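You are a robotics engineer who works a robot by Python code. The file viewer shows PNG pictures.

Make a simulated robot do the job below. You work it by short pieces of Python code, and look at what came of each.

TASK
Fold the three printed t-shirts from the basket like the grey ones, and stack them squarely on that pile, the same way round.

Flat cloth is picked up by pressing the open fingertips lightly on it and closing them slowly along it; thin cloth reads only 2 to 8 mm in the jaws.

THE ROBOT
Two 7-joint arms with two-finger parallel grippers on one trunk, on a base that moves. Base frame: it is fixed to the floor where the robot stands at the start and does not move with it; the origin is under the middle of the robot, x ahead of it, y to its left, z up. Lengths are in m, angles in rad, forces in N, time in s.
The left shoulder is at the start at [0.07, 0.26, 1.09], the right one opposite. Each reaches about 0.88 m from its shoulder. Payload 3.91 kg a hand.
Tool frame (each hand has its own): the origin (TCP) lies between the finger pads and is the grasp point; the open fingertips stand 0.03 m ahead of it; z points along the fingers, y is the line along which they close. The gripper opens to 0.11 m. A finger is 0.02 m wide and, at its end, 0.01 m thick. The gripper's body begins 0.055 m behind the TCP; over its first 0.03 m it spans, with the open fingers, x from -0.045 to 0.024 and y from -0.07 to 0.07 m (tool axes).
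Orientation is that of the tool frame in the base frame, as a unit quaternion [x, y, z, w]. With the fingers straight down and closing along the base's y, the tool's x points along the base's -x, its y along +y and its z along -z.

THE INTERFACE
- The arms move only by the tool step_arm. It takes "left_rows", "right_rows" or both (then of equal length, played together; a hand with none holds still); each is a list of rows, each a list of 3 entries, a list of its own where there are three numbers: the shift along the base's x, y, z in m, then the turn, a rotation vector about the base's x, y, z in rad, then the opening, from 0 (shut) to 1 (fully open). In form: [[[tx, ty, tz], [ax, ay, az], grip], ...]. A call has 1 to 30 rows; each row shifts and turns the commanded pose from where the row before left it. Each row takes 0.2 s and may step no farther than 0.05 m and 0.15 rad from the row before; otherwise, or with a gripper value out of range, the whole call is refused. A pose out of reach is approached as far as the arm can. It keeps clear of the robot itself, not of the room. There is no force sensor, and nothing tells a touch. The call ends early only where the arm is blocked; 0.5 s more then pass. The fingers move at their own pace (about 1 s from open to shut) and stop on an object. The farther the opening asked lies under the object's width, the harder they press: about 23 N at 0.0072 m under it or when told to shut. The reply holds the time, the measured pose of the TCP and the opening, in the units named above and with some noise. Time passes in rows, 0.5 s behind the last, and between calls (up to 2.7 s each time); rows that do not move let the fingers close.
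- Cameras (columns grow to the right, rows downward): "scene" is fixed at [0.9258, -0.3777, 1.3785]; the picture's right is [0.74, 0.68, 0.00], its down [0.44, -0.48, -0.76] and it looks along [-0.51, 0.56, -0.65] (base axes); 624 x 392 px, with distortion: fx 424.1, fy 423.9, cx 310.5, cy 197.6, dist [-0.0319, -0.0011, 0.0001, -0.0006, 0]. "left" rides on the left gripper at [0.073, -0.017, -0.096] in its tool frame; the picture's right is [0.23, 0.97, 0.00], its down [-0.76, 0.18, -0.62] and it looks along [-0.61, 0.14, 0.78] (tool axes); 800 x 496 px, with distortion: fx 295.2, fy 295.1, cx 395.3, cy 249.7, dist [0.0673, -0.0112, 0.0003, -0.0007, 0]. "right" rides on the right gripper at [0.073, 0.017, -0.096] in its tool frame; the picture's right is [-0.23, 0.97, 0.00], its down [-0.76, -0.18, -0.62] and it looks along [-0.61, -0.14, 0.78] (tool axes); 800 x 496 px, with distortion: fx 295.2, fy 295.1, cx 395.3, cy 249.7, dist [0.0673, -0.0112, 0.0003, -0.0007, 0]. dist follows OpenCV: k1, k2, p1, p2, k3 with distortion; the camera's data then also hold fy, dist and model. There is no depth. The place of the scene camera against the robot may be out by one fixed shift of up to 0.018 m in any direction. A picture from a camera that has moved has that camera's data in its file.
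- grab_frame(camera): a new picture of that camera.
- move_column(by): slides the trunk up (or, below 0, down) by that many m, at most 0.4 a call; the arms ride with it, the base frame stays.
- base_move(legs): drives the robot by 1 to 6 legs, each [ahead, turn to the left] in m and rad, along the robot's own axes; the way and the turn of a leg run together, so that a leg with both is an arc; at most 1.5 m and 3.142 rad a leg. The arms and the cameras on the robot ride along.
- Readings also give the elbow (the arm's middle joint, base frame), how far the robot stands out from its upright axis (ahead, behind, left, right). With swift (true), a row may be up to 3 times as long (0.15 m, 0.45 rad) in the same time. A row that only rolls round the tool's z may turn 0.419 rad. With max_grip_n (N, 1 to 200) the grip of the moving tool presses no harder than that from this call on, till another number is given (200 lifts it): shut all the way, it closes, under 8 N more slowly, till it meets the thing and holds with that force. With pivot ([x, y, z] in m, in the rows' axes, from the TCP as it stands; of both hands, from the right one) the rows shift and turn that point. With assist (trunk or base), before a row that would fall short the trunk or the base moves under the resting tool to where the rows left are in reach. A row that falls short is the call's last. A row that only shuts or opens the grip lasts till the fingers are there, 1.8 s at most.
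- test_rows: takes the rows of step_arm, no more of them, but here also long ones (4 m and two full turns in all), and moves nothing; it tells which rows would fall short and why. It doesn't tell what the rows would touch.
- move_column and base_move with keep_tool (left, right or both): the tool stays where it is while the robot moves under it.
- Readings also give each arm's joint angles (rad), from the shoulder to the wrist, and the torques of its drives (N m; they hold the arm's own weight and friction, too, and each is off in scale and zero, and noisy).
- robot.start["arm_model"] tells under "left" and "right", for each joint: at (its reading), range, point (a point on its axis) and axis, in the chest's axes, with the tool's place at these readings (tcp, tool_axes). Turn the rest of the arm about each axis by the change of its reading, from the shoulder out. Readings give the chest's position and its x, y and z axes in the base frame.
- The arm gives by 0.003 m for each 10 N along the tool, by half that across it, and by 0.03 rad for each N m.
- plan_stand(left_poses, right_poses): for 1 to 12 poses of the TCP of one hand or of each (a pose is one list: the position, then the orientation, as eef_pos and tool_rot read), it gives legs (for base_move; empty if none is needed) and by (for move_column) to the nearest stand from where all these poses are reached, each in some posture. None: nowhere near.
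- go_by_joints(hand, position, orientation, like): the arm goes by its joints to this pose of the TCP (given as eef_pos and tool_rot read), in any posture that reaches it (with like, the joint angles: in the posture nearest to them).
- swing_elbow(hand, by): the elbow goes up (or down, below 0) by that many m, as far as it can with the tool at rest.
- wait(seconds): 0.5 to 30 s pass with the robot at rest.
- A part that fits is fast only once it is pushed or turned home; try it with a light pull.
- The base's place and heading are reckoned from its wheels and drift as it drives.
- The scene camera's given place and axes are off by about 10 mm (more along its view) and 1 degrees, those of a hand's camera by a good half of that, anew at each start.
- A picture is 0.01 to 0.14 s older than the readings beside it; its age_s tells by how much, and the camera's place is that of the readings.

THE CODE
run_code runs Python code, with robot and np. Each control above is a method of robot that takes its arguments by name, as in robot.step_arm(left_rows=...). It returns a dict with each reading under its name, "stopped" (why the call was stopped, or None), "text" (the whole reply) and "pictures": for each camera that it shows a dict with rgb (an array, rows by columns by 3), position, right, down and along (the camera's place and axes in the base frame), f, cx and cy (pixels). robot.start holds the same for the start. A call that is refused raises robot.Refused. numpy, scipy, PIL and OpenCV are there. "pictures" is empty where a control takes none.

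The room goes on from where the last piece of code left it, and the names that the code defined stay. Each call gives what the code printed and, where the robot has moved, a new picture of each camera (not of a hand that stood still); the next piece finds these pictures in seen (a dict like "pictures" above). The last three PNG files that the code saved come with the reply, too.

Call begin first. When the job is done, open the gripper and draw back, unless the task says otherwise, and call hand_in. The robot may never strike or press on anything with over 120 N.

Request:
begin()

```text
The code runs in /workdir/runs/start0.
time: 0.0
left_eef_pos: [0.5152, 0.3683, 0.9857]
left_tool_rot: [0.0, 1.0, 0.0, -0.001]
left_finger_gap: 0.11
left_joint angles: [2.222, 0.756, -2.084, 1.731, -1.459, 0.445, 2.45]
left_joint torques: [19.03, -5.59, 5.81, -2.72, 0.1, 0.15, -0.04]
left_elbow: [0.3145, 0.4998, 1.2572]
right_eef_pos: [0.3772, -0.0898, 1.0171]
right_tool_rot: [0.0, 1.0, 0.0, 0.0]
right_finger_gap: 0.1101
right_joint angles: [2.094, 0.276, -1.468, 2.185, -1.459, 0.552, -2.745]
right_joint torques: [17.59, 0.08, 5.02, -3.66, -0.11, 0.06, 0.02]
right_elbow: [0.3916, -0.3338, 1.2797]
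trunk travel left (down, up): [-0.6, 0.34]
robot x, y, heading: [0.0025, 0.0002, -0.0]
stands out: [0.57, 0.284, 0.582, 0.401]
chest position: [-0.0006, -0.0003, 1.0901]
chest axes: [[1.0, 0.0, -0.0002], [0.0, 1.0, -0.0001], [0.0002, 0.0001, 1.0]]
at 0 s; pictures: scene, right, left
```

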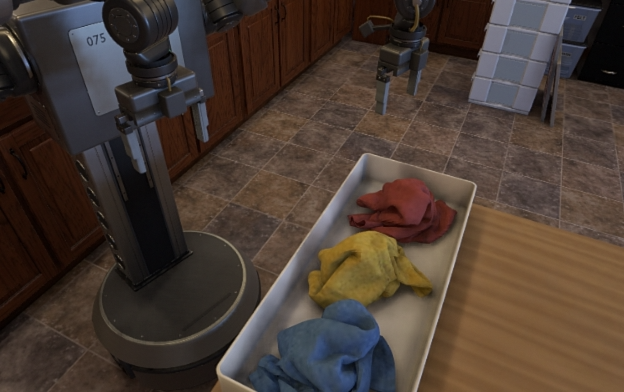

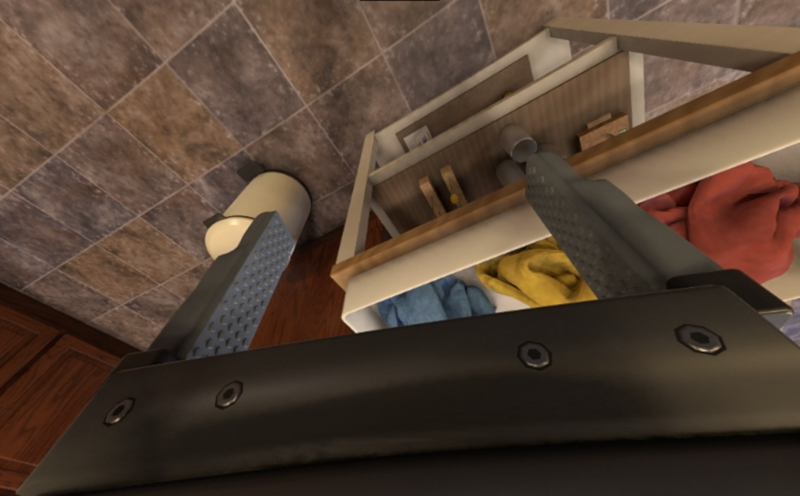

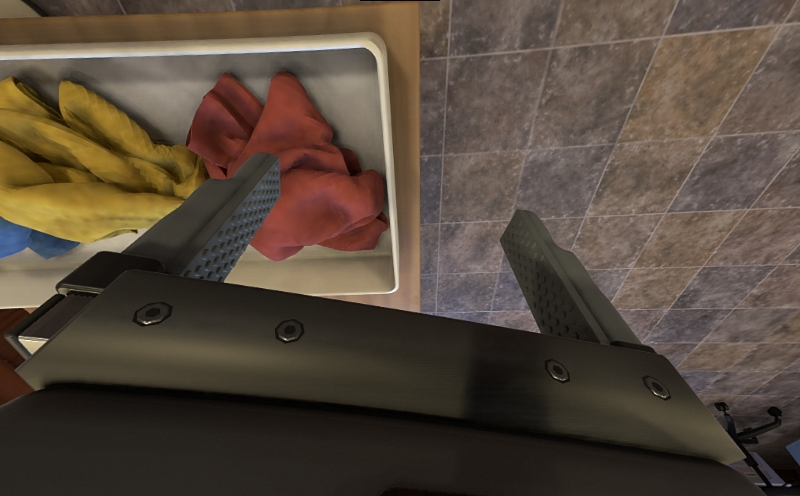

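```python
import json, time
s=robot.start
for k,v in s.items():
    if k=='pictures':
        for c,p in v.items():
            print(c,{kk:(vv if kk!='rgb' else vv.shape) for kk,vv in p.items()})
    else: print(k,v)
print([m for m in dir(robot) if not m.startswith('_')])
from PIL import Image
Image.fromarray(s['pictures']['scene']['rgb']).resize((1248,784),Image.LANCZOS).save('scene0.png')
```

```text
stopped None
text time: 0.0
left_eef_pos: [0.5152, 0.3683, 0.9857]
left_tool_rot: [0.0, 1.0, 0.0, -0.001]
left_finger_gap: 0.11
left_joint angles: [2.222, 0.756, -2.084, 1.731, -1.459, 0.445, 2.45]
left_joint torques: [19.03, -5.59, 5.81, -2.72, 0.1, 0.15, -0.04]
left_elbow: [0.3145, 0.4998, 1.2572]
right_eef_pos: [0.3772, -0.0898, 1.0171]
right_tool_rot: [0.0, 1.0, 0.0, 0.0]
right_finger_gap: 0.1101
right_joint angles: [2.094, 0.276, -1.468, 2.185, -1.459, 0.552, -2.745]
right_joint torques: [17.59, 0.08, 5.02, -3.66, -0.11, 0.06, 0.02]
right_elbow: [0.3916, -0.3338, 1.2797]
trunk travel left (down, up): [-0.6, 0.34]
robot x, y, heading: [0.0025, 0.0002, -0.0]
stands out: [0.57, 0.284, 0.582, 0.401]
chest position: [-0.0006, -0.0003, 1.0901]
chest axes: [[1.0, 0.0, -0.0002], [0.0, 1.0, -0.0001], [0.0002, 0.0001, 1.0]]
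time 0.0
left_eef_pos [0.5152, 0.3683, 0.9857]
left_tool_rot [0.0, 1.0, 0.0, -0.001]
left_finger_gap 0.11
left_joint angles [2.222, 0.756, -2.084, 1.731, -1.459, 0.445, 2.45]
left_joint torques [19.03, -5.59, 5.81, -2.72, 0.1, 0.15, -0.04]
left_elbow [0.3145, 0.4998, 1.2572]
right_eef_pos [0.3772, -0.0898, 1.0171]
right_tool_rot [0.0, 1.0, 0.0, 0.0]
right_finger_gap 0.1101
right_joint angles [2.094, 0.276, -1.468, 2.185, -1.459, 0.552, -2.745]
right_joint torques [17.59, 0.08, 5.02, -3.66, -0.11, 0.06, 0.02]
right_elbow [0.3916, -0.3338, 1.2797]
trunk travel left (down, up) [-0.6, 0.34]
robot x, y, heading [0.0025, 0.0002, -0.0]
stands out [0.57, 0.284, 0.582, 0.401]
chest position [-0.0006, -0.0003, 1.0901]
chest axes [[1.0, 0.0, -0.0002], [0.0, 1.0, -0.0001], [0.0002, 0.0001, 1.0]]
scene {'position': array([ 0.9258, -0.3777,  1.3785]), 'right': array([0.7376, 0.6752, 0.    ]), 'down': array([ 0.4377, -0.4782, -0.7614]), 'along': array([-0.5141,  0.5616, -0.6483]), 'f': 424.1, 'cx': 310.5, 'cy': 197.6, 'fy': 423.9, 'dist': array([-0.0319, -0.0011,  0.0001, -0.0006,  0.    ]), 'model': 'radial', 'age_s': 0.099, 'rgb': (392, 624, 3)}
right {'position': array([ 0.3032, -0.0722,  1.1134]), 'right': array([ 0.2277,  0.9737, -0.    ]), 'down': array([ 0.7614, -0.178 ,  0.6235]), 'along': array([ 0.6071, -0.1419, -0.7819]), 'f': 295.2, 'cx': 395.3, 'cy': 249.7, 'fy': 295.1, 'dist': array([ 0.0673, -0.0112,  0.0003, -0.0007,  0.    ]), 'model': 'radial', 'age_s': 0.087, 'rgb': (496, 800, 3)}
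left {'position': array([0.4436, 0.3509, 1.0825]), 'right': array([-0.2262,  0.9741, -0.0019]), 'down': array([0.7616, 0.1781, 0.6231]), 'along': array([ 0.6074,  0.1394, -0.7821]), 'f': 295.2, 'cx': 395.3, 'cy': 249.7, 'fy': 295.1, 'dist': array([ 0.0673, -0.0112,  0.0003, -0.0007,  0.    ]), 'model': 'radial', 'age_s': 0.096, 'rgb': (496, 800, 3)}
arm_model {'left': {'at': [2.22146, 0.75538, -2.08445, 1.73206, -1.45997, 0.44506, 2.45114], 'range': [[-1.15192, 2.96706], [-0.40143, 2.56563], [-2.56563, 2.56563], [0.03491, 2.51327], [-1.46608, 1.46608], [-2.00713, 2.00713], [-3.00197, 3.00197]], 'point': [[0.0698, 0.1877, 0.0001], [0.0698, 0.26, 0.0001], [0.1356, 0.3378, 0.0502], [0.3129, 0.4998, 0.1661], [0.4899, 0.3468, 0.1563], [0.5157, 0.3681, 0.0863], [0.5157, 0.3681, 0.0313]], 'axis': [[0.0, -1.0, -0.0001], [-0.6058, -0.0001, 0.7956], [-0.5792, -0.6856, -0.4411], [0.2596, 0.3578, -0.897], [-0.6958, -0.5748, -0.4307], [-0.6369, 0.771, -0.0001], [-0.0002, -0.0001, 1.0]], 'slides': [False, False, False, False, False, False, False], 'tcp': [0.5157, 0.3681, -0.1037], 'tool_axes': [[-1.0, 0.0001, -0.0002], [0.0001, 1.0, 0.0001], [0.0002, 0.0001, -1.0]]}, 'right': {'at': [2.09527, 0.27646, -1.46747, 2.1855, -1.45997, 0.55083, -2.7454], 'range': [[-1.15192, 2.96706], [-0.40143, 2.56563], [-2.56563, 2.56563], [0.03491, 2.51327], [-1.46608, 1.46608], [-2.00713, 2.00713], [-3.00197, 3.00197]], 'point': [[0.0698, -0.1879, 0.0001], [0.0698, -0.2603, 0.0001], [0.1643, -0.2913, 0.0548], [0.3906, -0.3339, 0.1894], [0.3382, -0.1057, 0.1838], [0.3757, -0.09, 0.1178], [0.3757, -0.09, 0.0628]], 'axis': [[0.0, -1.0, -0.0001], [0.5009, 0.0001, -0.8655], [0.8327, -0.2729, 0.4819], [-0.5226, -0.0993, 0.8468], [0.7859, 0.3289, 0.5236], [-0.3863, 0.9224, 0.0004], [0.0, 0.0005, -1.0]], 'slides':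 [False, False, False, False, False, False, False], 'tcp': [0.3757, -0.0899, -0.0722], 'tool_axes': [[-1.0, -0.0003, 0.0], [-0.0003, 1.0, 0.0005], [0.0, 0.0005, -1.0]]}}
['Refused', 'start']
at 0 s; pictures: scene0.png
```

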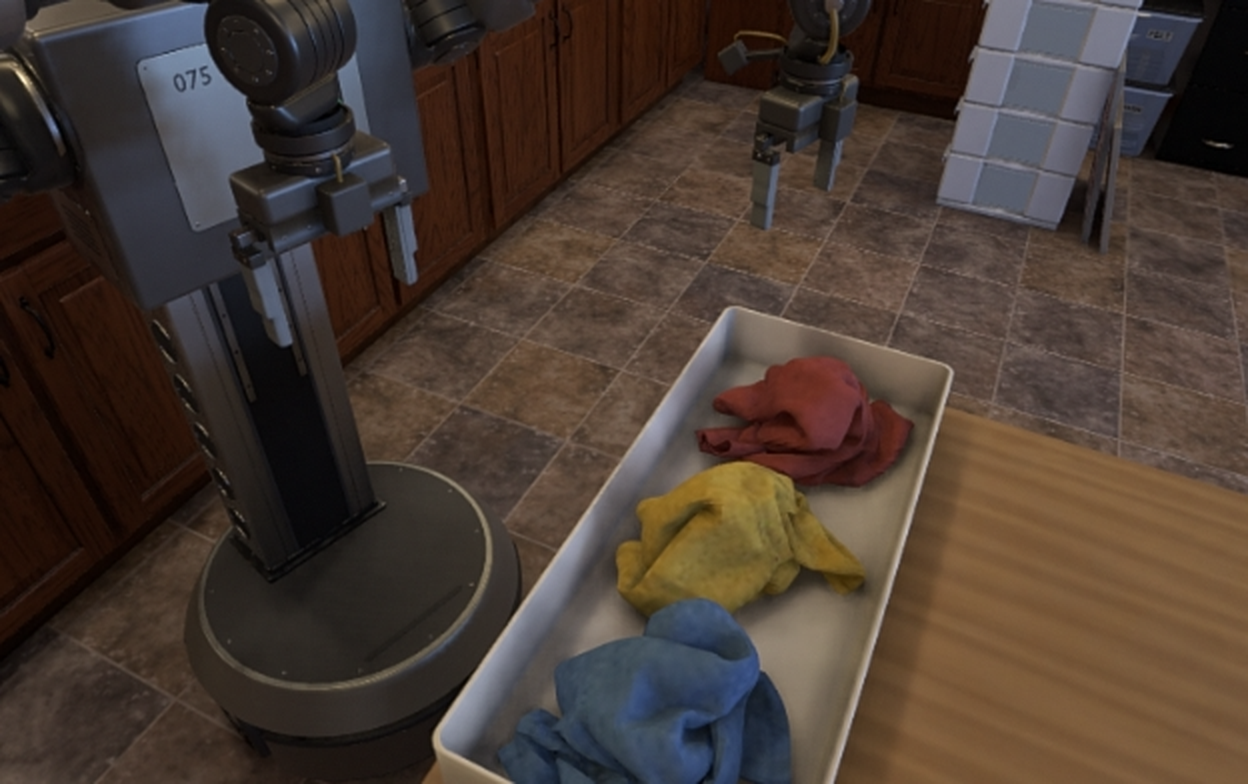

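```python
src = r'''
import numpy as np, cv2, time, json, pickle
from PIL import Image, ImageDraw
from scipy.spatial.transform import Rotation as Rot
np.set_printoptions(precision=4,suppress=True,linewidth=160)
ST={}
def upd(r):
    for k,v in r.items():
        if k not in('pictures','text'): ST[k]=v
    return r
def pos(h): return np.array(ST[h+'_eef_pos'])
def rot(h): return Rot.from_quat(ST[h+'_tool_rot'])
def gap(h): return ST[h+'_finger_gap']
def status():
    for h in('left','right'):
        m=rot(h).as_matrix()
        print(h,pos(h),'z',m[:,2].round(3),'y',m[:,1].round(3),'gap',gap(h),'q',ST[h+'_joint angles'],'elb',ST[h+'_elbow'])
    print('base',ST['robot x, y, heading'],'chest',ST['chest position'],'t',ST['time'],'stopped',ST.get('stopped'))
DOWN=Rot.from_quat([0,1,0,0])
def Rz(a): return Rot.from_euler('z',a,degrees=True)
def Ry(a): return Rot.from_euler('y',a,degrees=True)
def Rx(a): return Rot.from_euler('x',a,degrees=True)
def Kof(p): return np.array([[p['f'],0,p['cx']],[0,p.get('fy',p['f']),p['cy']],[0,0,1.]])
def Rof(p): return np.array([p['right'],p['down'],p['along']],float)
def proj(p,P):
    P=np.atleast_2d(np.array(P,float)); C=(P-np.array(p['position']))@Rof(p).T
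    x=C[:,0]/C[:,2]; y=C[:,1]/C[:,2]; k1,k2,p1,p2,k3=p['dist']; r2=x*x+y*y
    f=1+k1*r2+k2*r2**2+k3*r2**3
    xd=x*f+2*p1*x*y+p2*(r2+2*x*x); yd=y*f+p1*(r2+2*y*y)+2*p2*x*y
    uv=np.stack([xd*p['f']+p['cx'],yd*p.get('fy',p['f'])+p['cy']],1)
    uv[(C[:,2]<=0.01)|(r2>4.5)]=-1e4
    return uv
def ray(p,uv):
    uv=np.atleast_2d(np.array(uv,float))
    n=cv2.undistortPoints(uv.reshape(-1,1,2),Kof(p),np.array(p['dist'],float),criteria=(3,50,1e-8)).reshape(-1,2) if False else _und(p,uv)
    d=np.c_[n,np.ones(len(n))]@Rof(p)
    return d/np.linalg.norm(d,axis=1,keepdims=True)
def _und(p,uv):
    xd=(uv[:,0]-p['cx'])/p['f']; yd=(uv[:,1]-p['cy'])/p.get('fy',p['f']); x=xd.copy();y=yd.copy();k1,k2,p1,p2,k3=p['dist']
    for i in range(30):
        r2=x*x+y*y; f=1+k1*r2+k2*r2**2+k3*r2**3
        x,y=(xd-2*p1*x*y-p2*(r2+2*x*x))/f,(yd-p1*(r2+2*y*y)-2*p2*x*y)/f
    return np.stack([x,y],1)
def onz(p,uv,z):
    d=ray(p,uv); o=np.array(p['position']); t=(z-o[2])/d[:,2]
    return o+d*t[:,None]
def tri(obs):
    A=np.zeros((3,3));b=np.zeros(3);L=[]
    for p,uv in obs:
        d=ray(p,uv)[0];o=np.array(p['position']);M=np.eye(3)-np.outer(d,d);A+=M;b+=M@o;L.append((M,o))
    X=np.linalg.solve(A,b)
    return X,[round(float(np.linalg.norm(M@(X-o))),4) for M,o in L]
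def grab(c):
    r=robot.grab_frame(camera=c)
    upd(r) if 'left_eef_pos' in r else None
    return r['pictures'][c]
def save(img,name,scale=1,flip=False):
    if isinstance(img,dict): img=img['rgb']
    if flip: img=img[::-1,::-1]
    im=Image.fromarray(np.ascontiguousarray(img))
    if scale!=1: im=im.resize((int(im.width*scale),int(im.height*scale)),Image.LANCZOS)
    im.save(name)
def crop(p,box,name,scale=3,step=20):
    img=p['rgb'] if isinstance(p,dict) else p
    x0,y0,x1,y1=box
    im=Image.fromarray(np.ascontiguousarray(img[y0:y1,x0:x1])).resize((int((x1-x0)*scale),int((y1-y0)*scale)),Image.BICUBIC)
    d=ImageDraw.Draw(im)
    for x in range((x0//step+1)*step,x1,step):
        X=(x-x0+.5)*scale; d.line([X,0,X,8],fill=(255,255,0)); d.text((X+2,8),str(x),fill=(255,255,0))
    for y in range((y0//step+1)*step,y1,step):
        Y=(y-y0+.5)*scale; d.line([0,Y,8,Y],fill=(255,255,0)); d.text((9,Y-4),str(y),fill=(255,255,0))
    im.save(name)
GR={'left':1.0,'right':1.0}
CMD={}
def mkrows(p0,r0,p1,r1,g0,g1,n):
    dp=(np.array(p1)-p0)/n; dr=(r1*r0.inv()).as_rotvec()/n
    return [[dp.tolist(),dr.tolist(),float(g0+(g1-g0)*(i+1)/n)] for i in range(n)]
def cur(h):
    if h in CMD and np.linalg.norm(CMD[h][0]-pos(h))<0.02: return CMD[h]
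    return (pos(h),rot(h))
def step(**kw):
    r=upd(robot.step_arm(**kw))
    if r['stopped']: print('STOPPED:',r['stopped'])
    return r
'''
open('lib.py','w').write(src); exec(src)
upd(robot.start)
r=robot.move_column(by=0.25); upd(r); print(r['text'])
t=robot.test_rows(left_rows=[[[0,-0.1,0.05],[0,-0.6,0],1]]); print(t['text'])
```

```text
time: 3.6
left_eef_pos: [0.5159, 0.369, 1.2352]
left_tool_rot: [0.0, 1.0, 0.0, -0.001]
left_finger_gap: 0.11
left_joint angles: [2.22, 0.756, -2.084, 1.731, -1.461, 0.445, 2.45]
left_joint torques: [18.96, -6.57, 6.32, -3.27, 0.01, 0.31, 0.05]
left_elbow: [0.3122, 0.5014, 1.5053]
right_eef_pos: [0.3759, -0.0891, 1.2685]
right_tool_rot: [0.0, 1.0, 0.0, -0.001]
right_finger_gap: 0.1101
right_joint angles: [2.094, 0.274, -1.466, 2.185, -1.461, 0.552, -2.745]
right_joint torques: [18.08, 0.55, 5.34, -3.98, -0.18, 0.14, -0.01]
right_elbow: [0.3906, -0.3303, 1.5299]
trunk travel left (down, up): [-0.85, 0.09]
robot x, y, heading: [0.0025, 0.0002, -0.0]
stands out: [0.57, 0.284, 0.582, 0.4]
chest position: [0.0003, 0.0009, 1.3394]
chest axes: [[1.0, 0.0, -0.0004], [0.0, 1.0, -0.0003], [0.0004, 0.0003, 1.0]]
left hand would fall short: row 1 (row 1: joint 5, 7 at its end (1 is at the shoulder); short by 0.009 m and 0.052 rad; the last pose is in reach with the trunk moved by -0.05 m; with assist the robot looks for a place from which the rows are in reach)
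at 4 s; pictures: scene, right, left
```

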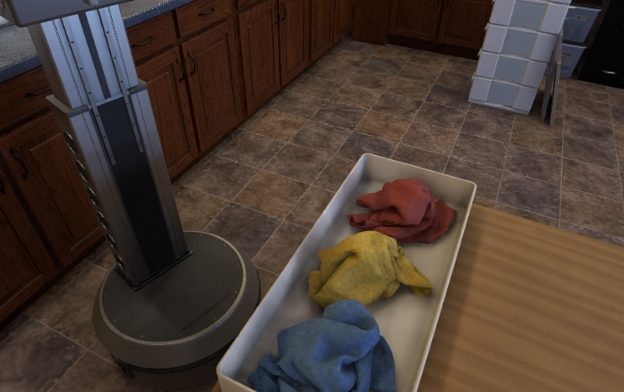

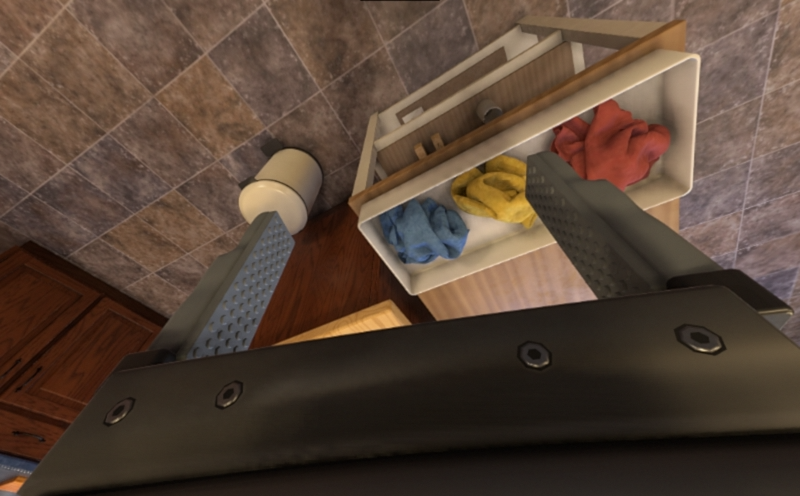

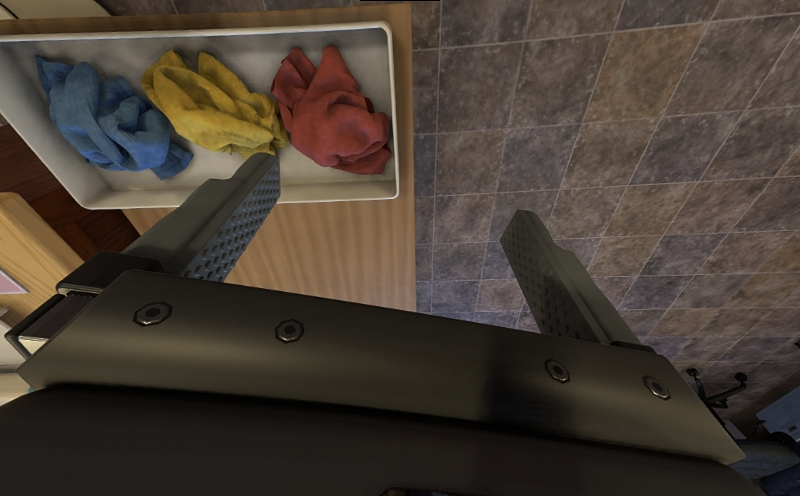

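```python
src2 = r'''
AM=robot.start['arm_model']
def fk(h,q,full=False):
    m=AM[h]; R=np.eye(3); t=np.zeros(3); pts=[];axs=[]
    for i in range(7):
        a=np.array(m['axis'][i]);a=a/np.linalg.norm(a);p=np.array(m['point'][i])
        pts.append(R@p+t);axs.append(R@a)
        Ri=Rot.from_rotvec(a*(q[i]-m['at'][i])).as_matrix()
        t=R@(p-Ri@p)+t; R=R@Ri
    P=R@np.array(m['tcp'])+t; O=R@np.array(m['tool_axes']).T
    if full: return P,O,np.array(pts),np.array(axs)
    return P,O
def chest(): return np.array(ST['chest position']),np.array(ST['chest axes']).T
def ik(h,P,Rr,q0,ch=None,it=100,center=0.0):
    c,A=ch if ch is not None else chest()
    Pl=A.T@(np.array(P)-c); Rl=A.T@Rr.as_matrix(); rg=np.array(AM[h]['range']); q=np.array(q0,float)
    for k in range(it):
        p,O,pts,ax=fk(h,q,True)
        e=np.r_[Pl-p,0.3*Rot.from_matrix(Rl@O.T).as_rotvec()]
        if np.linalg.norm(e)<2e-4: break
        J=np.r_[np.cross(ax,p-pts).T,0.3*ax.T]
        free=np.ones(7,bool)
        for _ in range(3):
            Jf=J*free; dq=Jf.T@np.linalg.solve(Jf@Jf.T+1e-4*np.eye(6),e)
            bad=((q<=rg[:,0]+0.011)&(dq<0))|((q>=rg[:,1]-0.011)&(dq>0))
            if not bad.any(): break
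            free&=~bad
        dq*=min(1,0.3/(np.abs(dq).max()+1e-9)); q=np.clip(q+dq,rg[:,0]+0.01,rg[:,1]-0.01)
    return q,float(np.linalg.norm(e))
def iks(h,P,Rr,ch=None,n=30,seed=0):
    rng=np.random.default_rng(seed);rg=np.array(AM[h]['range']);out=[]
    for i in range(n):
        q,e=ik(h,P,Rr,rg[:,0]+rng.random(7)*(rg[:,1]-rg[:,0]),ch,it=60)
        if e<1e-3: out.append((float(np.minimum(q-rg[:,0],rg[:,1]-q).min()),q))
    out.sort(key=lambda x:-x[0]); return out
def plan(targets,v=0.04,w=0.13,nmin=1):
    n=nmin; S={}
    for h,(p,r,g) in targets.items():
        p0,r0=cur(h)
        p=p0 if p is None else np.array(p,float); r=r0 if r is None else r; g=GR[h] if g is None else g
        S[h]=(p0,r0,p,r,g)
        n=max(n,int(np.ceil(np.linalg.norm(p-p0)/v-1e-6)),int(np.ceil((r*r0.inv()).magnitude()/w-1e-6)))
    return {h+'_rows':mkrows(p0,r0,p,r,g,g,n) for h,(p0,r0,p,r,g) in S.items()},S,n
def mv(left=None,right=None,v=0.04,w=0.13,nmin=1,test=False,**kw):
    T={h:(list(t)+[None,None])[:3] for h,t in(('left',left),('right',right)) if t is not None}
    rows,S,n=plan(T,v,w,nmin)
    if test:
        t=robot.test_rows(**{k:mkrows(S[k[:-5]][0],S[k[:-5]][1],S[k[:-5]][2],S[k[:-5]][3],1,1,min(n,30)) for k in rows}); print(t['text']); return t
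    for i in range(0,n,30):
        r=step(**{k:x[i:i+30] for k,x in rows.items()},**kw)
        if r['stopped']: break
    for h,(p0,r0,p,rr,g) in S.items():
        GR[h]=g; e=np.linalg.norm(pos(h)-p); er=(rot(h)*rr.inv()).magnitude()
        CMD[h]=(p,rr)
        if r['stopped']: CMD.pop(h)
        if e>0.006 or er>0.04: print('  off',h,(pos(h)-p).round(4),round(er,3))
    return r
def gj(h,P,Rr,like=None):
    kw={} if like is None else {'like':[float(x) for x in like]}
    r=upd(robot.go_by_joints(hand=h,position=[float(x) for x in P],orientation=Rr.as_quat().tolist(),**kw)); CMD.pop(h,None)
    if r['stopped']: print('STOPPED',r['stopped'])
    return r
def col(by,**kw):
    r=upd(robot.move_column(by=float(by),**kw)); CMD.clear()
    if r['stopped']: print('STOPPED',r['stopped'])
    return r
def drive(legs,**kw):
    r=upd(robot.base_move(legs=[[float(a),float(b)] for a,b in legs],**kw)); CMD.clear()
    if r['stopped']: print('STOPPED',r['stopped'])
    return r
'''
open('lib2.py','w').write(src2); exec(src2)
c,A=chest()
for h in('left','right'):
    P,O=fk(h,ST[h+'_joint angles']); print(A@P+c,pos(h))
mv(left=([0.55,0.33,1.33],Rz(-15)*Ry(-30)*DOWN),test=True)
mv(right=([0.45,-0.12,1.35],Ry(-35)*DOWN),test=True)
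```

```text
[0.5159 0.3694 1.2349] [0.5159 0.369  1.2352]
[ 0.3754 -0.0884  1.2669] [ 0.3759 -0.0891  1.2685]
every row is in reach
every row is in reach
at 4 s; pictures: scene
```

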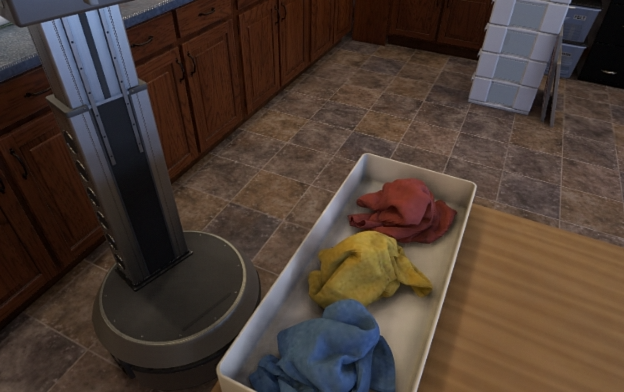

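```python
mv(left=([0.55,0.33,1.33],Rz(-15)*Ry(-30)*DOWN),right=([0.45,-0.12,1.35],Ry(-35)*DOWN))
status()
L1=grab('left');R1=grab('right')
save(L1,'a.png',1.5,True);save(R1,'b.png',1.5,True)
```

```text
left [0.5492 0.3303 1.3315] z [ 0.482 -0.128 -0.867] y [0.26  0.966 0.002] gap 0.11 q [2.45, 0.86, -2.065, 1.951, -1.178, 0.211, 2.412] elb [0.2531, 0.5293, 1.5372]
right [ 0.4488 -0.1202  1.3491] z [ 0.576  0.001 -0.817] y [0.001 1.    0.003] gap 0.1101 q [2.52, 0.311, -1.782, 2.288, -1.279, 0.171, -2.742] elb [0.2896, -0.349, 1.6373]
base [0.0025, 0.0002, -0.0] chest [0.0004, 0.0007, 1.3398] t 5.9 stopped None
at 6 s; pictures: scene, right, left, a.png, b.png
```

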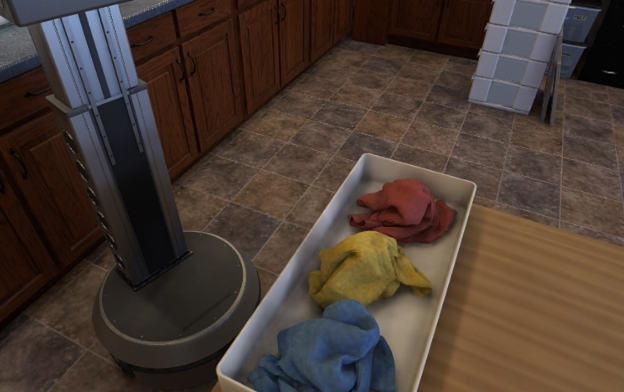

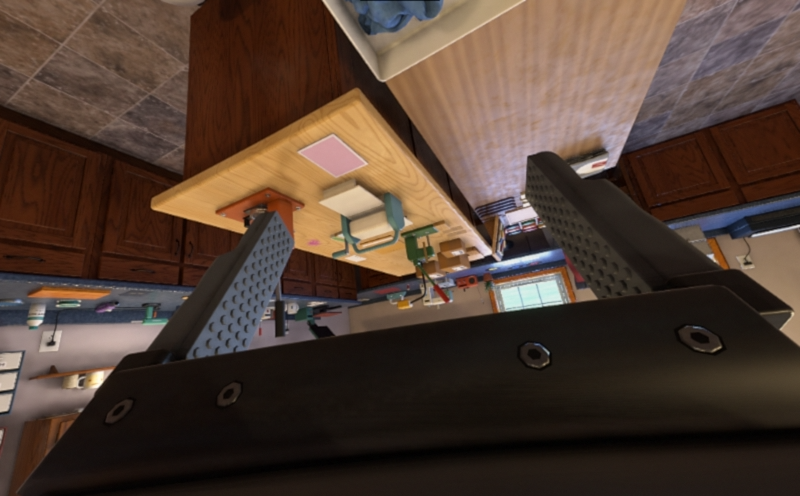

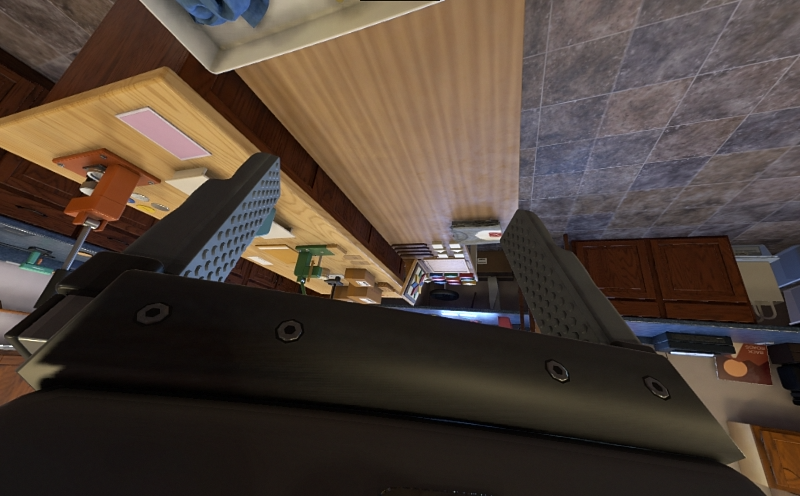

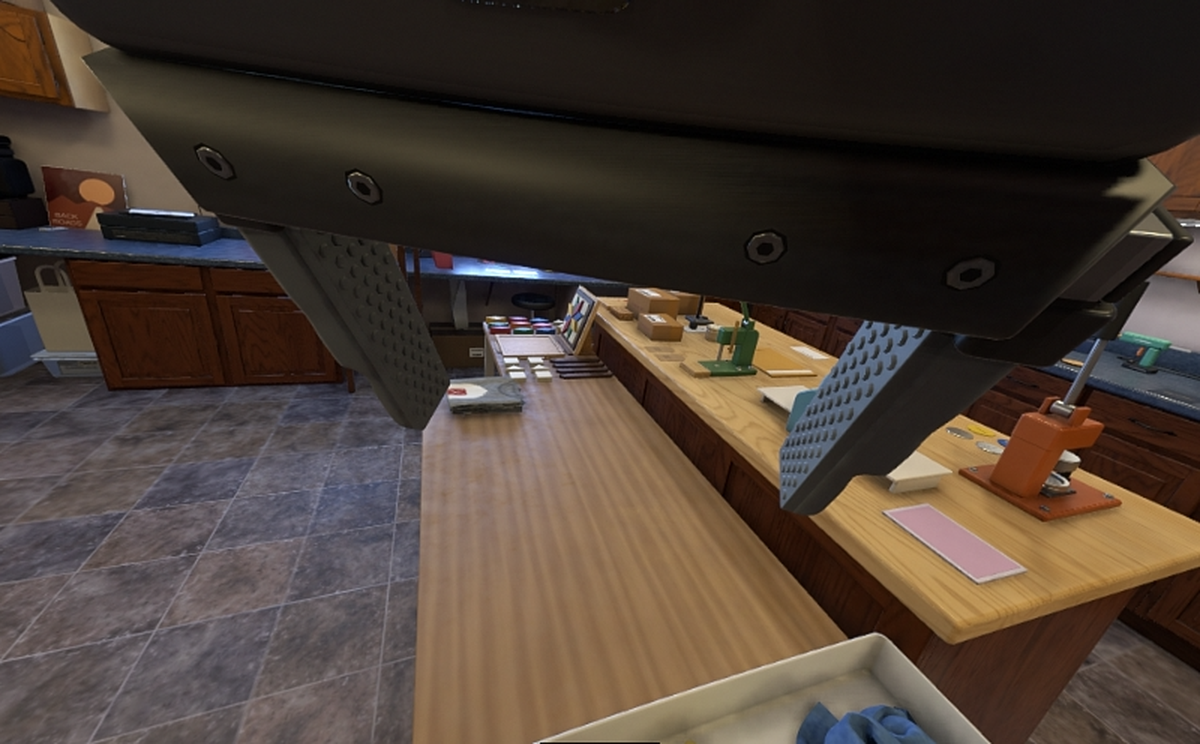

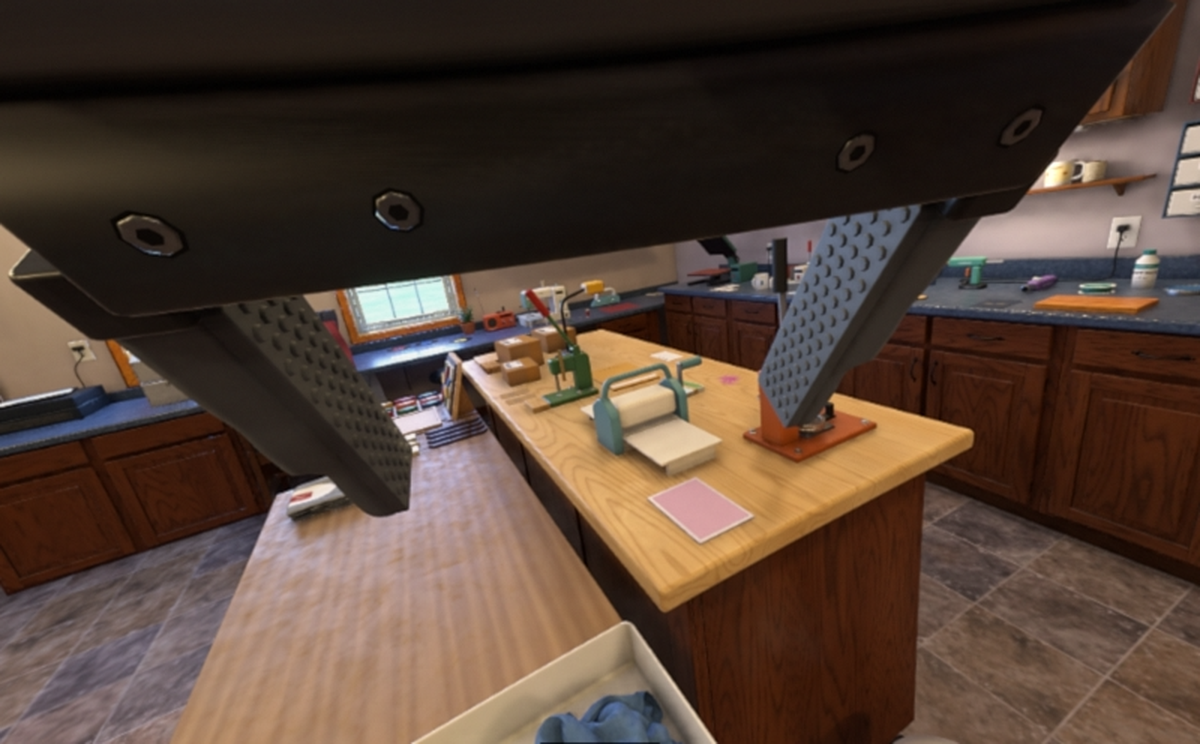

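```python
src3=r'''
def ortho(p,z,xr,yr,res=0.002,frame=None):
    # picture: up = +x(frame), left = +y(frame)
    xs=np.arange(xr[1],xr[0],-res); ys=np.arange(yr[1],yr[0],-res)
    X,Y=np.meshgrid(xs,ys,indexing='ij'); P=np.stack([X.ravel(),Y.ravel(),np.full(X.size,z)],1)
    if frame is not None: P=frame(P)
    uv=proj(p,P).astype(np.float32).reshape(len(xs),len(ys),2)
    img=cv2.remap(p['rgb'],uv[...,0],uv[...,1],cv2.INTER_CUBIC,borderValue=0)
    return img,uv
def grid(img,xr,yr,res,stepm=0.1,lines=True):
    im=Image.fromarray(img); d=ImageDraw.Draw(im,'RGBA')
    for x in np.arange(np.ceil(xr[0]/stepm)*stepm,xr[1],stepm):
        r=(xr[1]-x)/res; d.line([0,r,im.width if lines else 10,r],fill=(255,255,255,70)); d.text((2,r-10),'%.2f'%x,fill=(0,255,255,255))
    for y in np.arange(np.ceil(yr[0]/stepm)*stepm,yr[1],stepm):
        c=(yr[1]-y)/res; d.line([c,0,c,im.height if lines else 10],fill=(255,255,255,70)); d.text((c+2,2),'%.2f'%y,fill=(0,255,255,255))
    return im
'''
open('lib3.py','w').write(src3); exec(src3)
S0=robot.start['pictures']
# table near-right corner, basket corner
print(tri([(L1,(215,73)),(R1,(383,81))]))
print(tri([(S0['scene'],(476,184)),(S0['left'],(397,291))]))
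print(tri([(S0['scene'],(364,154)),(S0['left'],(380,36))]))
print(tri([(S0['scene'],(217,371)),(S0['right'],(343,317))]))
for z in (0.72,0.75,0.78):
    print(z,onz(S0['left'],[(420,10),(420,300)],z)[:,:2].ravel(),onz(S0['scene'],[(476,205),(620,246)],z)[:,:2].ravel(),onz(L1,[(524,5),(518,205)],z)[:,:2].ravel(),onz(R1,[(686,3),(614,168)],z)[:,:2].ravel())
xr=(0,3.2);yr=(-1.2,1.6)
grid(ortho(L1,0.75,xr,yr,0.003)[0],xr,yr,0.003,0.2).save('a.png')
```

```text
(array([ 0.893 , -0.1608,  0.8005]), [0.0009, 0.0009])
(array([0.7106, 0.4087, 0.8089]), [0.0119, 0.0119])
(array([0.4564, 0.3381, 0.7967]), [0.0082, 0.0082])
(array([ 0.6401, -0.2439,  0.8183]), [0.0095, 0.0095])
0.72 [0.4414 0.3734 0.8285 0.4854] [0.7099 0.4366 1.0026 0.5236] [0.8031 0.4838 1.4808 0.687 ] [1.0033 0.5502 1.8296 0.7904]
0.75 [0.4416 0.3715 0.7966 0.4743] [0.7197 0.3995 0.9991 0.4826] [0.7864 0.4773 1.4333 0.6712] [0.9731 0.5207 1.7622 0.75  ]
0.78 [0.4418 0.3697 0.7648 0.4632] [0.7296 0.3624 0.9956 0.4415] [0.7697 0.4708 1.3858 0.6555] [0.943  0.4912 1.6948 0.7096]
at 6 s; pictures: a.png
```

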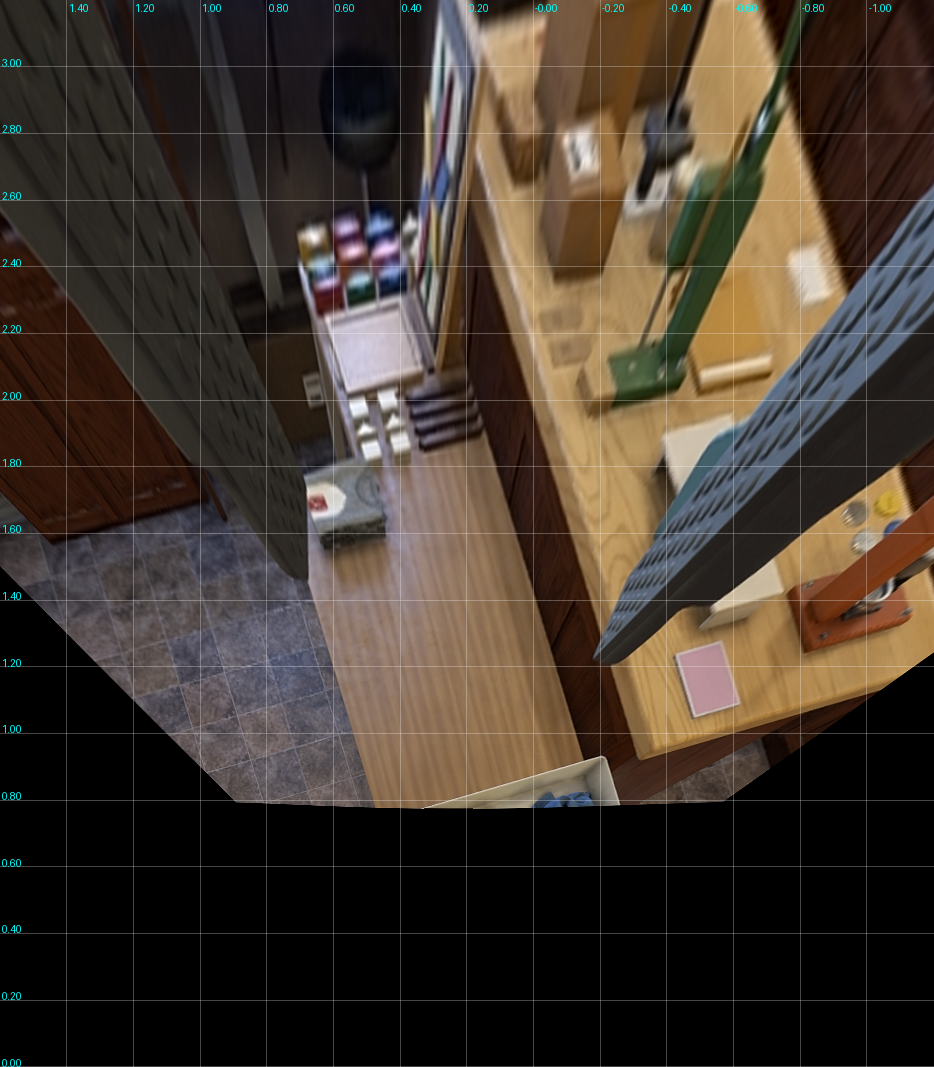

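```python
sc=grab('scene')
print(onz(sc,[(0,325),(170,180),(345,42),(470,100),(530,113),(550,125),(580,80)],0))
xr=(-1.5,3.2);yr=(-1.0,3.5)
a=ortho(sc,0,xr,yr,0.005)[0]; b=ortho(L1,0,xr,yr,0.005)[0]
m=a.sum(2)==0; a[m]=b[m]
grid(a,xr,yr,0.005,0.5).save('a.png')
```

```text
[[-0.5292 -0.5174  0.    ]
 [-0.8123  0.4208  0.    ]
 [-1.382   2.5979  0.    ]
 [-0.0565  2.3346  0.    ]
 [ 0.3229  2.4411  0.    ]
 [ 0.4768  2.3745  0.    ]
 [ 0.4149  3.227   0.    ]]
at 6 s; pictures: a.png
```

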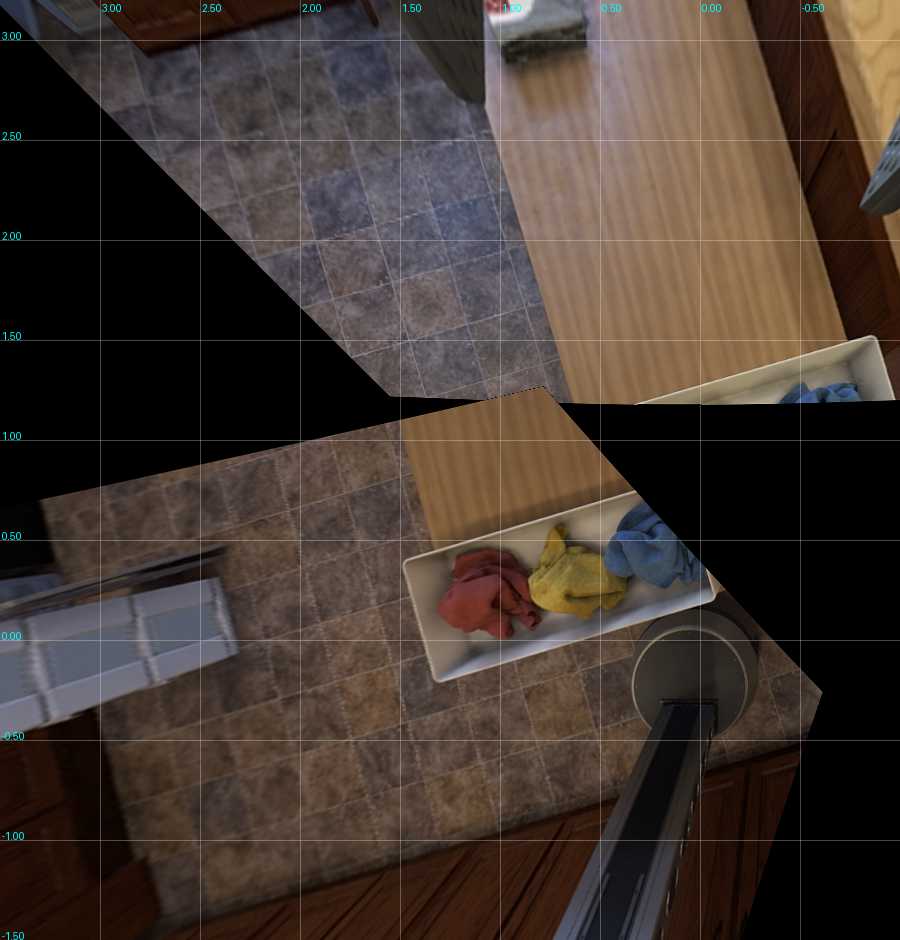

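```python
mv(left=([0.45,0.25,1.28],DOWN),right=([0.45,-0.2,1.28],DOWN))
D=np.radians
r=drive([[0,D(85)],[0.9,0],[0,D(-68.5)],[1.25,0],[0,D(-90)]])
status()
```

```text
off right [-0.0004  0.0155  0.0122] 0.124
left [1.6325 0.8978 1.281 ] z [-0.003 -0.    -1.   ] y [ 0.958  0.287 -0.003] gap 0.11 q [2.395, 0.586, -2.046, 2.047, -1.279, 0.6, 2.958] elb [1.7795, 1.0938, 1.5741]
right [1.218  0.7777 1.2923] z [ 0.039 -0.121 -0.992] y [0.959 0.282 0.003] gap 0.1101 q [2.738, 0.225, -2.553, 2.135, -0.548, 0.574, -3.014] elb [1.0216, 0.9369, 1.6726]
base [1.2676, 1.2604, -1.277] chest [1.2673, 1.2601, 1.3402] t 29.8 stopped None
at 30 s; pictures: scene, right, left
```

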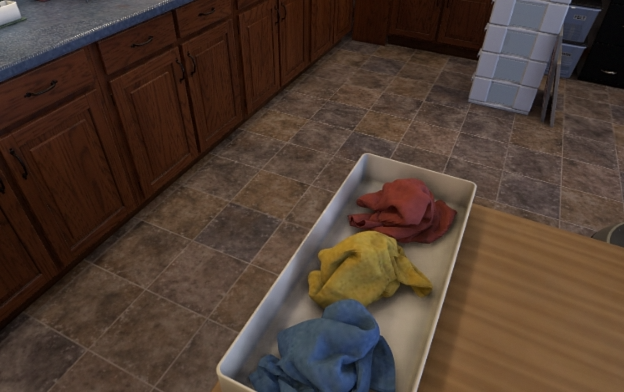

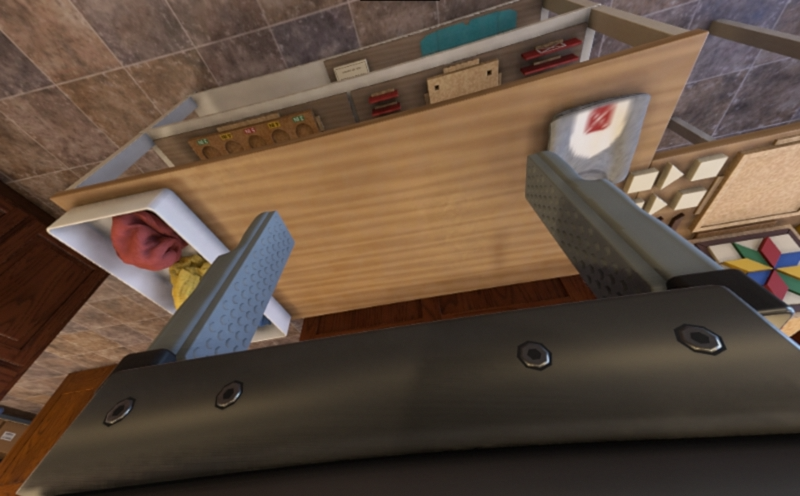

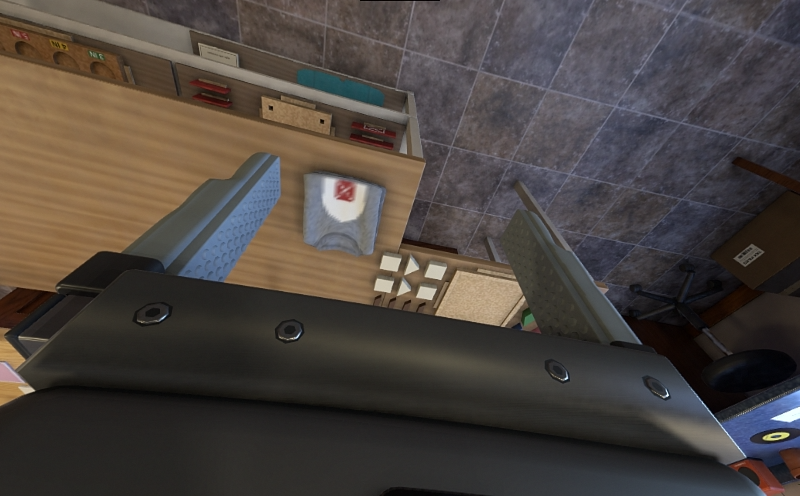

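```python
src4=r'''
WF={'th':np.radians(-73.5),'o':np.array([0.42,0.367,0.])}
RAW={}
def Wr(): return Rot.from_euler('z',WF['th'])
def toW(P): return Wr().inv().apply(np.array(P,float)-WF['o'])
def toB(P): return Wr().apply(np.array(P,float))+WF['o']
def upd(r):
    for k,v in r.items():
        if k not in('pictures','text'): ST[k]=v
    return r
def pos(h): return toW(ST[h+'_eef_pos'])
def rot(h): return Wr().inv()*Rot.from_quat(ST[h+'_tool_rot'])
def basep():
    x,y,a=ST['robot x, y, heading']; p=toW([x,y,0]); return np.array([p[0],p[1],np.degrees((a-WF['th']+np.pi)%(2*np.pi)-np.pi)])
def chest(): return toW(ST['chest position']),Wr().inv().as_matrix()@np.array(ST['chest axes']).T
def picW(p):
    q=dict(p); q['position']=toW(p['position'])
    for k in('right','down','along'): q[k]=Wr().inv().apply(np.array(p[k],float))
    return q
def grab(c):
    r=robot.grab_frame(camera=c)
    if 'left_eef_pos' in r: upd(r)
    q=picW(r['pictures'][c]); q['cam']=c
    if c!='scene': q['tp']=pos(c); q['tr']=rot(c).as_quat(); q['gap']=gap(c)
    return q
def rowsB(rows):
    W=Wr(); return [[W.apply(np.array(a,float)).tolist(),W.apply(np.array(b,float)).tolist(),float(g)] for a,b,g in rows]
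def step(**kw):
    for k in('left_rows','right_rows'):
        if k in kw: kw[k]=rowsB(kw[k])
    r=upd(robot.step_arm(**kw))
    if r['stopped']: print('STOPPED:',r['stopped'])
    return r
def test(**kw):
    for k in('left_rows','right_rows'):
        if k in kw: kw[k]=rowsB(kw[k])
    return robot.test_rows(**kw)['text']
def status():
    for h in('left','right'):
        m=rot(h).as_matrix()
        print(h,pos(h),'z',m[:,2].round(2),'y',m[:,1].round(2),'gap',gap(h),'q',np.round(ST[h+'_joint angles'],2),'elb',toW(ST[h+'_elbow']).round(2))
    print('base',basep(),'chest z',ST['chest position'][2],'t',ST['time'],'stopped',ST.get('stopped'))
def mv(left=None,right=None,v=0.04,w=0.13,nmin=1,dry=False,**kw):
    T={h:(list(t)+[None,None])[:3] for h,t in(('left',left),('right',right)) if t is not None}
    rows,S,n=plan(T,v,w,nmin)
    if dry:
        t=test(**{k:mkrows(S[k[:-5]][0],S[k[:-5]][1],S[k[:-5]][2],S[k[:-5]][3],1,1,min(n,30)) for k in rows}); print(t); return t
    for i in range(0,n,30):
        r=step(**{k:x[i:i+30] for k,x in rows.items()},**kw)
        if r['stopped']: break
    for h,(p0,r0,p,rr,g) in S.items():
        GR[h]=g; e=np.linalg.norm(pos(h)-p); er=(rot(h)*rr.inv()).magnitude()
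        CMD[h]=(p,rr)
        if r['stopped'] or e>0.01 or er>0.05: CMD.pop(h)
        if e>0.006 or er>0.04: print('  off',h,(pos(h)-p).round(4),round(er,3))
    return r
def gj(h,P,Rr,like=None):
    kw={} if like is None else {'like':[float(x) for x in like]}
    r=upd(robot.go_by_joints(hand=h,position=toB(P).tolist(),orientation=(Wr()*Rr).as_quat().tolist(),**kw)); CMD.pop(h,None)
    if r['stopped']: print('STOPPED',r['stopped'])
    return r
'''
open('lib4.py','w').write(src4); exec(src4); CMD.clear()
status()
L2=grab('left');R2=grab('right')
xr=(-0.2,0.9);yr=(-0.1,1.7)
grid(ortho(R2,0.72,xr,yr,0.0015)[0],xr,yr,0.0015,0.1).save('a.png')
grid(ortho(L2,0.72,xr,yr,0.0015)[0],xr,yr,0.0015,0.1).save('b.png')
print(tri([(L2,(425,162)),(R2,(707,31))]))
r=robot.grab_frame(camera='left'); print(r.keys())
```

```text
left [-0.1646  1.3133  1.281 ] z [-0. -0. -1.] y [-0.  1. -0.] gap 0.11 q [ 2.4   0.59 -2.05  2.05 -1.28  0.6   2.96] elb [-0.31  1.51  1.57]
right [-0.1671  0.8818  1.2923] z [ 0.13  0.   -0.99] y [0. 1. 0.] gap 0.1101 q [ 2.74  0.22 -2.55  2.13 -0.55  0.57 -3.01] elb [-0.38  0.74  1.67]
base [-0.6159  1.0664  0.3333] chest z 1.3402 t 29.8 stopped None
(array([0.0041, 1.4216, 0.7309]), [0.0006, 0.0006])
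dict_keys(['stopped', 'text', 'taken', 'pictures'])
at 30 s; pictures: a.png, b.png
```

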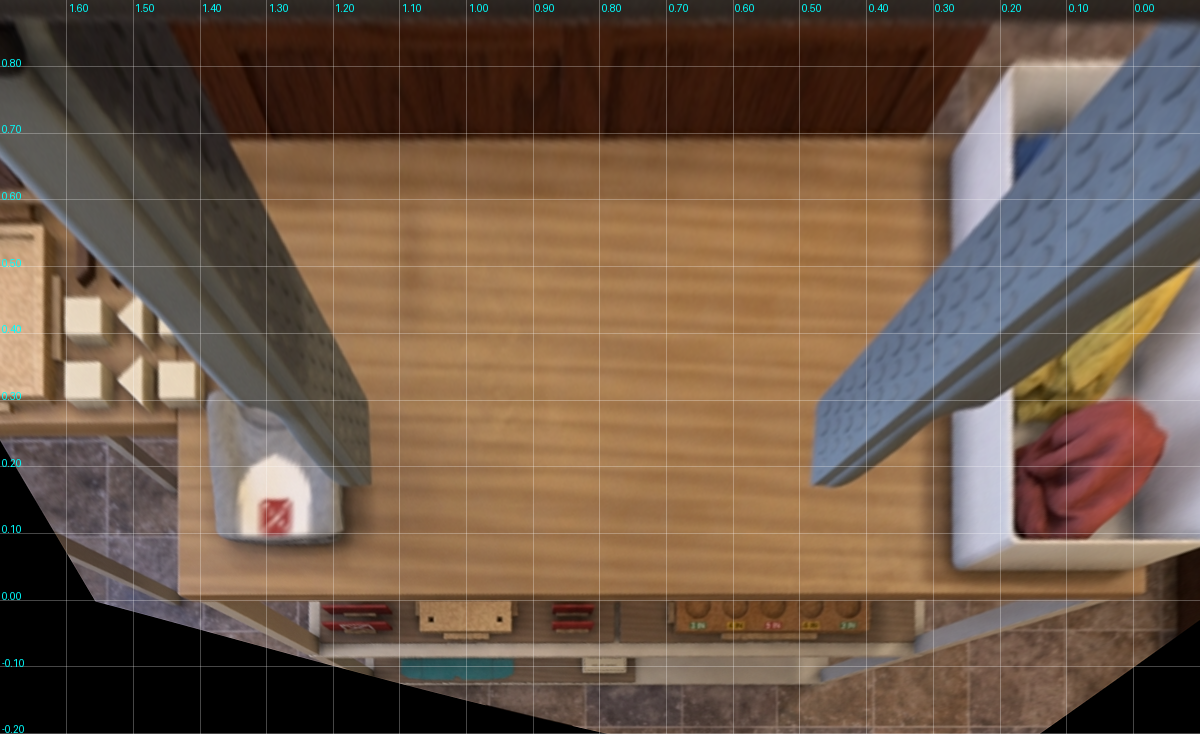

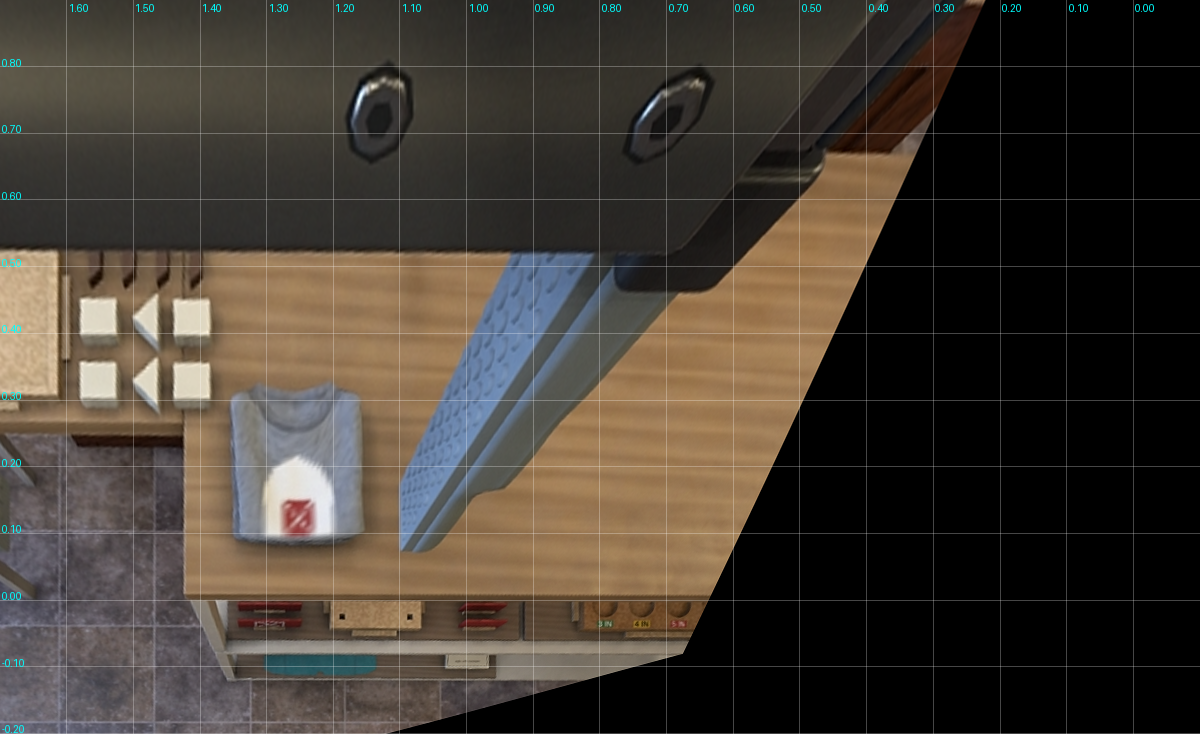

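```python
drive([[0.25,0]]); status()
mv(left=([0.12,1.24,1.15],Rz(-13)*Ry(10)*DOWN),dry=True)
col(-0.2)
mv(left=([0.10,1.26,0.97],Rz(-13)*DOWN))
status()
L3=grab('left'); crop(L3,(200,0,600,300),'a.png',3)
```

```text
left [0.0795 1.3131 1.2835] z [ 0. -0. -1.] y [-0.  1. -0.] gap 0.11 q [ 2.4   0.59 -2.05  2.05 -1.28  0.6   2.96] elb [-0.06  1.51  1.57]
right [0.077  0.8801 1.2932] z [ 0.13  0.   -0.99] y [0.01 1.   0.  ] gap 0.1101 q [ 2.74  0.22 -2.55  2.13 -0.55  0.57 -3.01] elb [-0.13  0.74  1.67]
base [-0.3686  1.0646 -0.297 ] chest z 1.3404 t 31.8 stopped None
every row is in reach
left [0.0971 1.2615 0.9673] z [ 0. -0. -1.] y [ 0.22  0.97 -0.  ] gap 0.11 q [ 2.13  0.46 -2.07  2.06 -1.14  0.33  2.89] elb [0.01 1.47 1.31]
right [0.08   0.8803 1.0925] z [ 0.12  0.   -0.99] y [0. 1. 0.] gap 0.1101 q [ 2.74  0.22 -2.55  2.14 -0.55  0.58 -3.01] elb [-0.13  0.74  1.47]
base [-0.3687  1.0647 -0.297 ] chest z 1.1397 t 36.8 stopped None
at 37 s; pictures: scene, right, left, a.png
```

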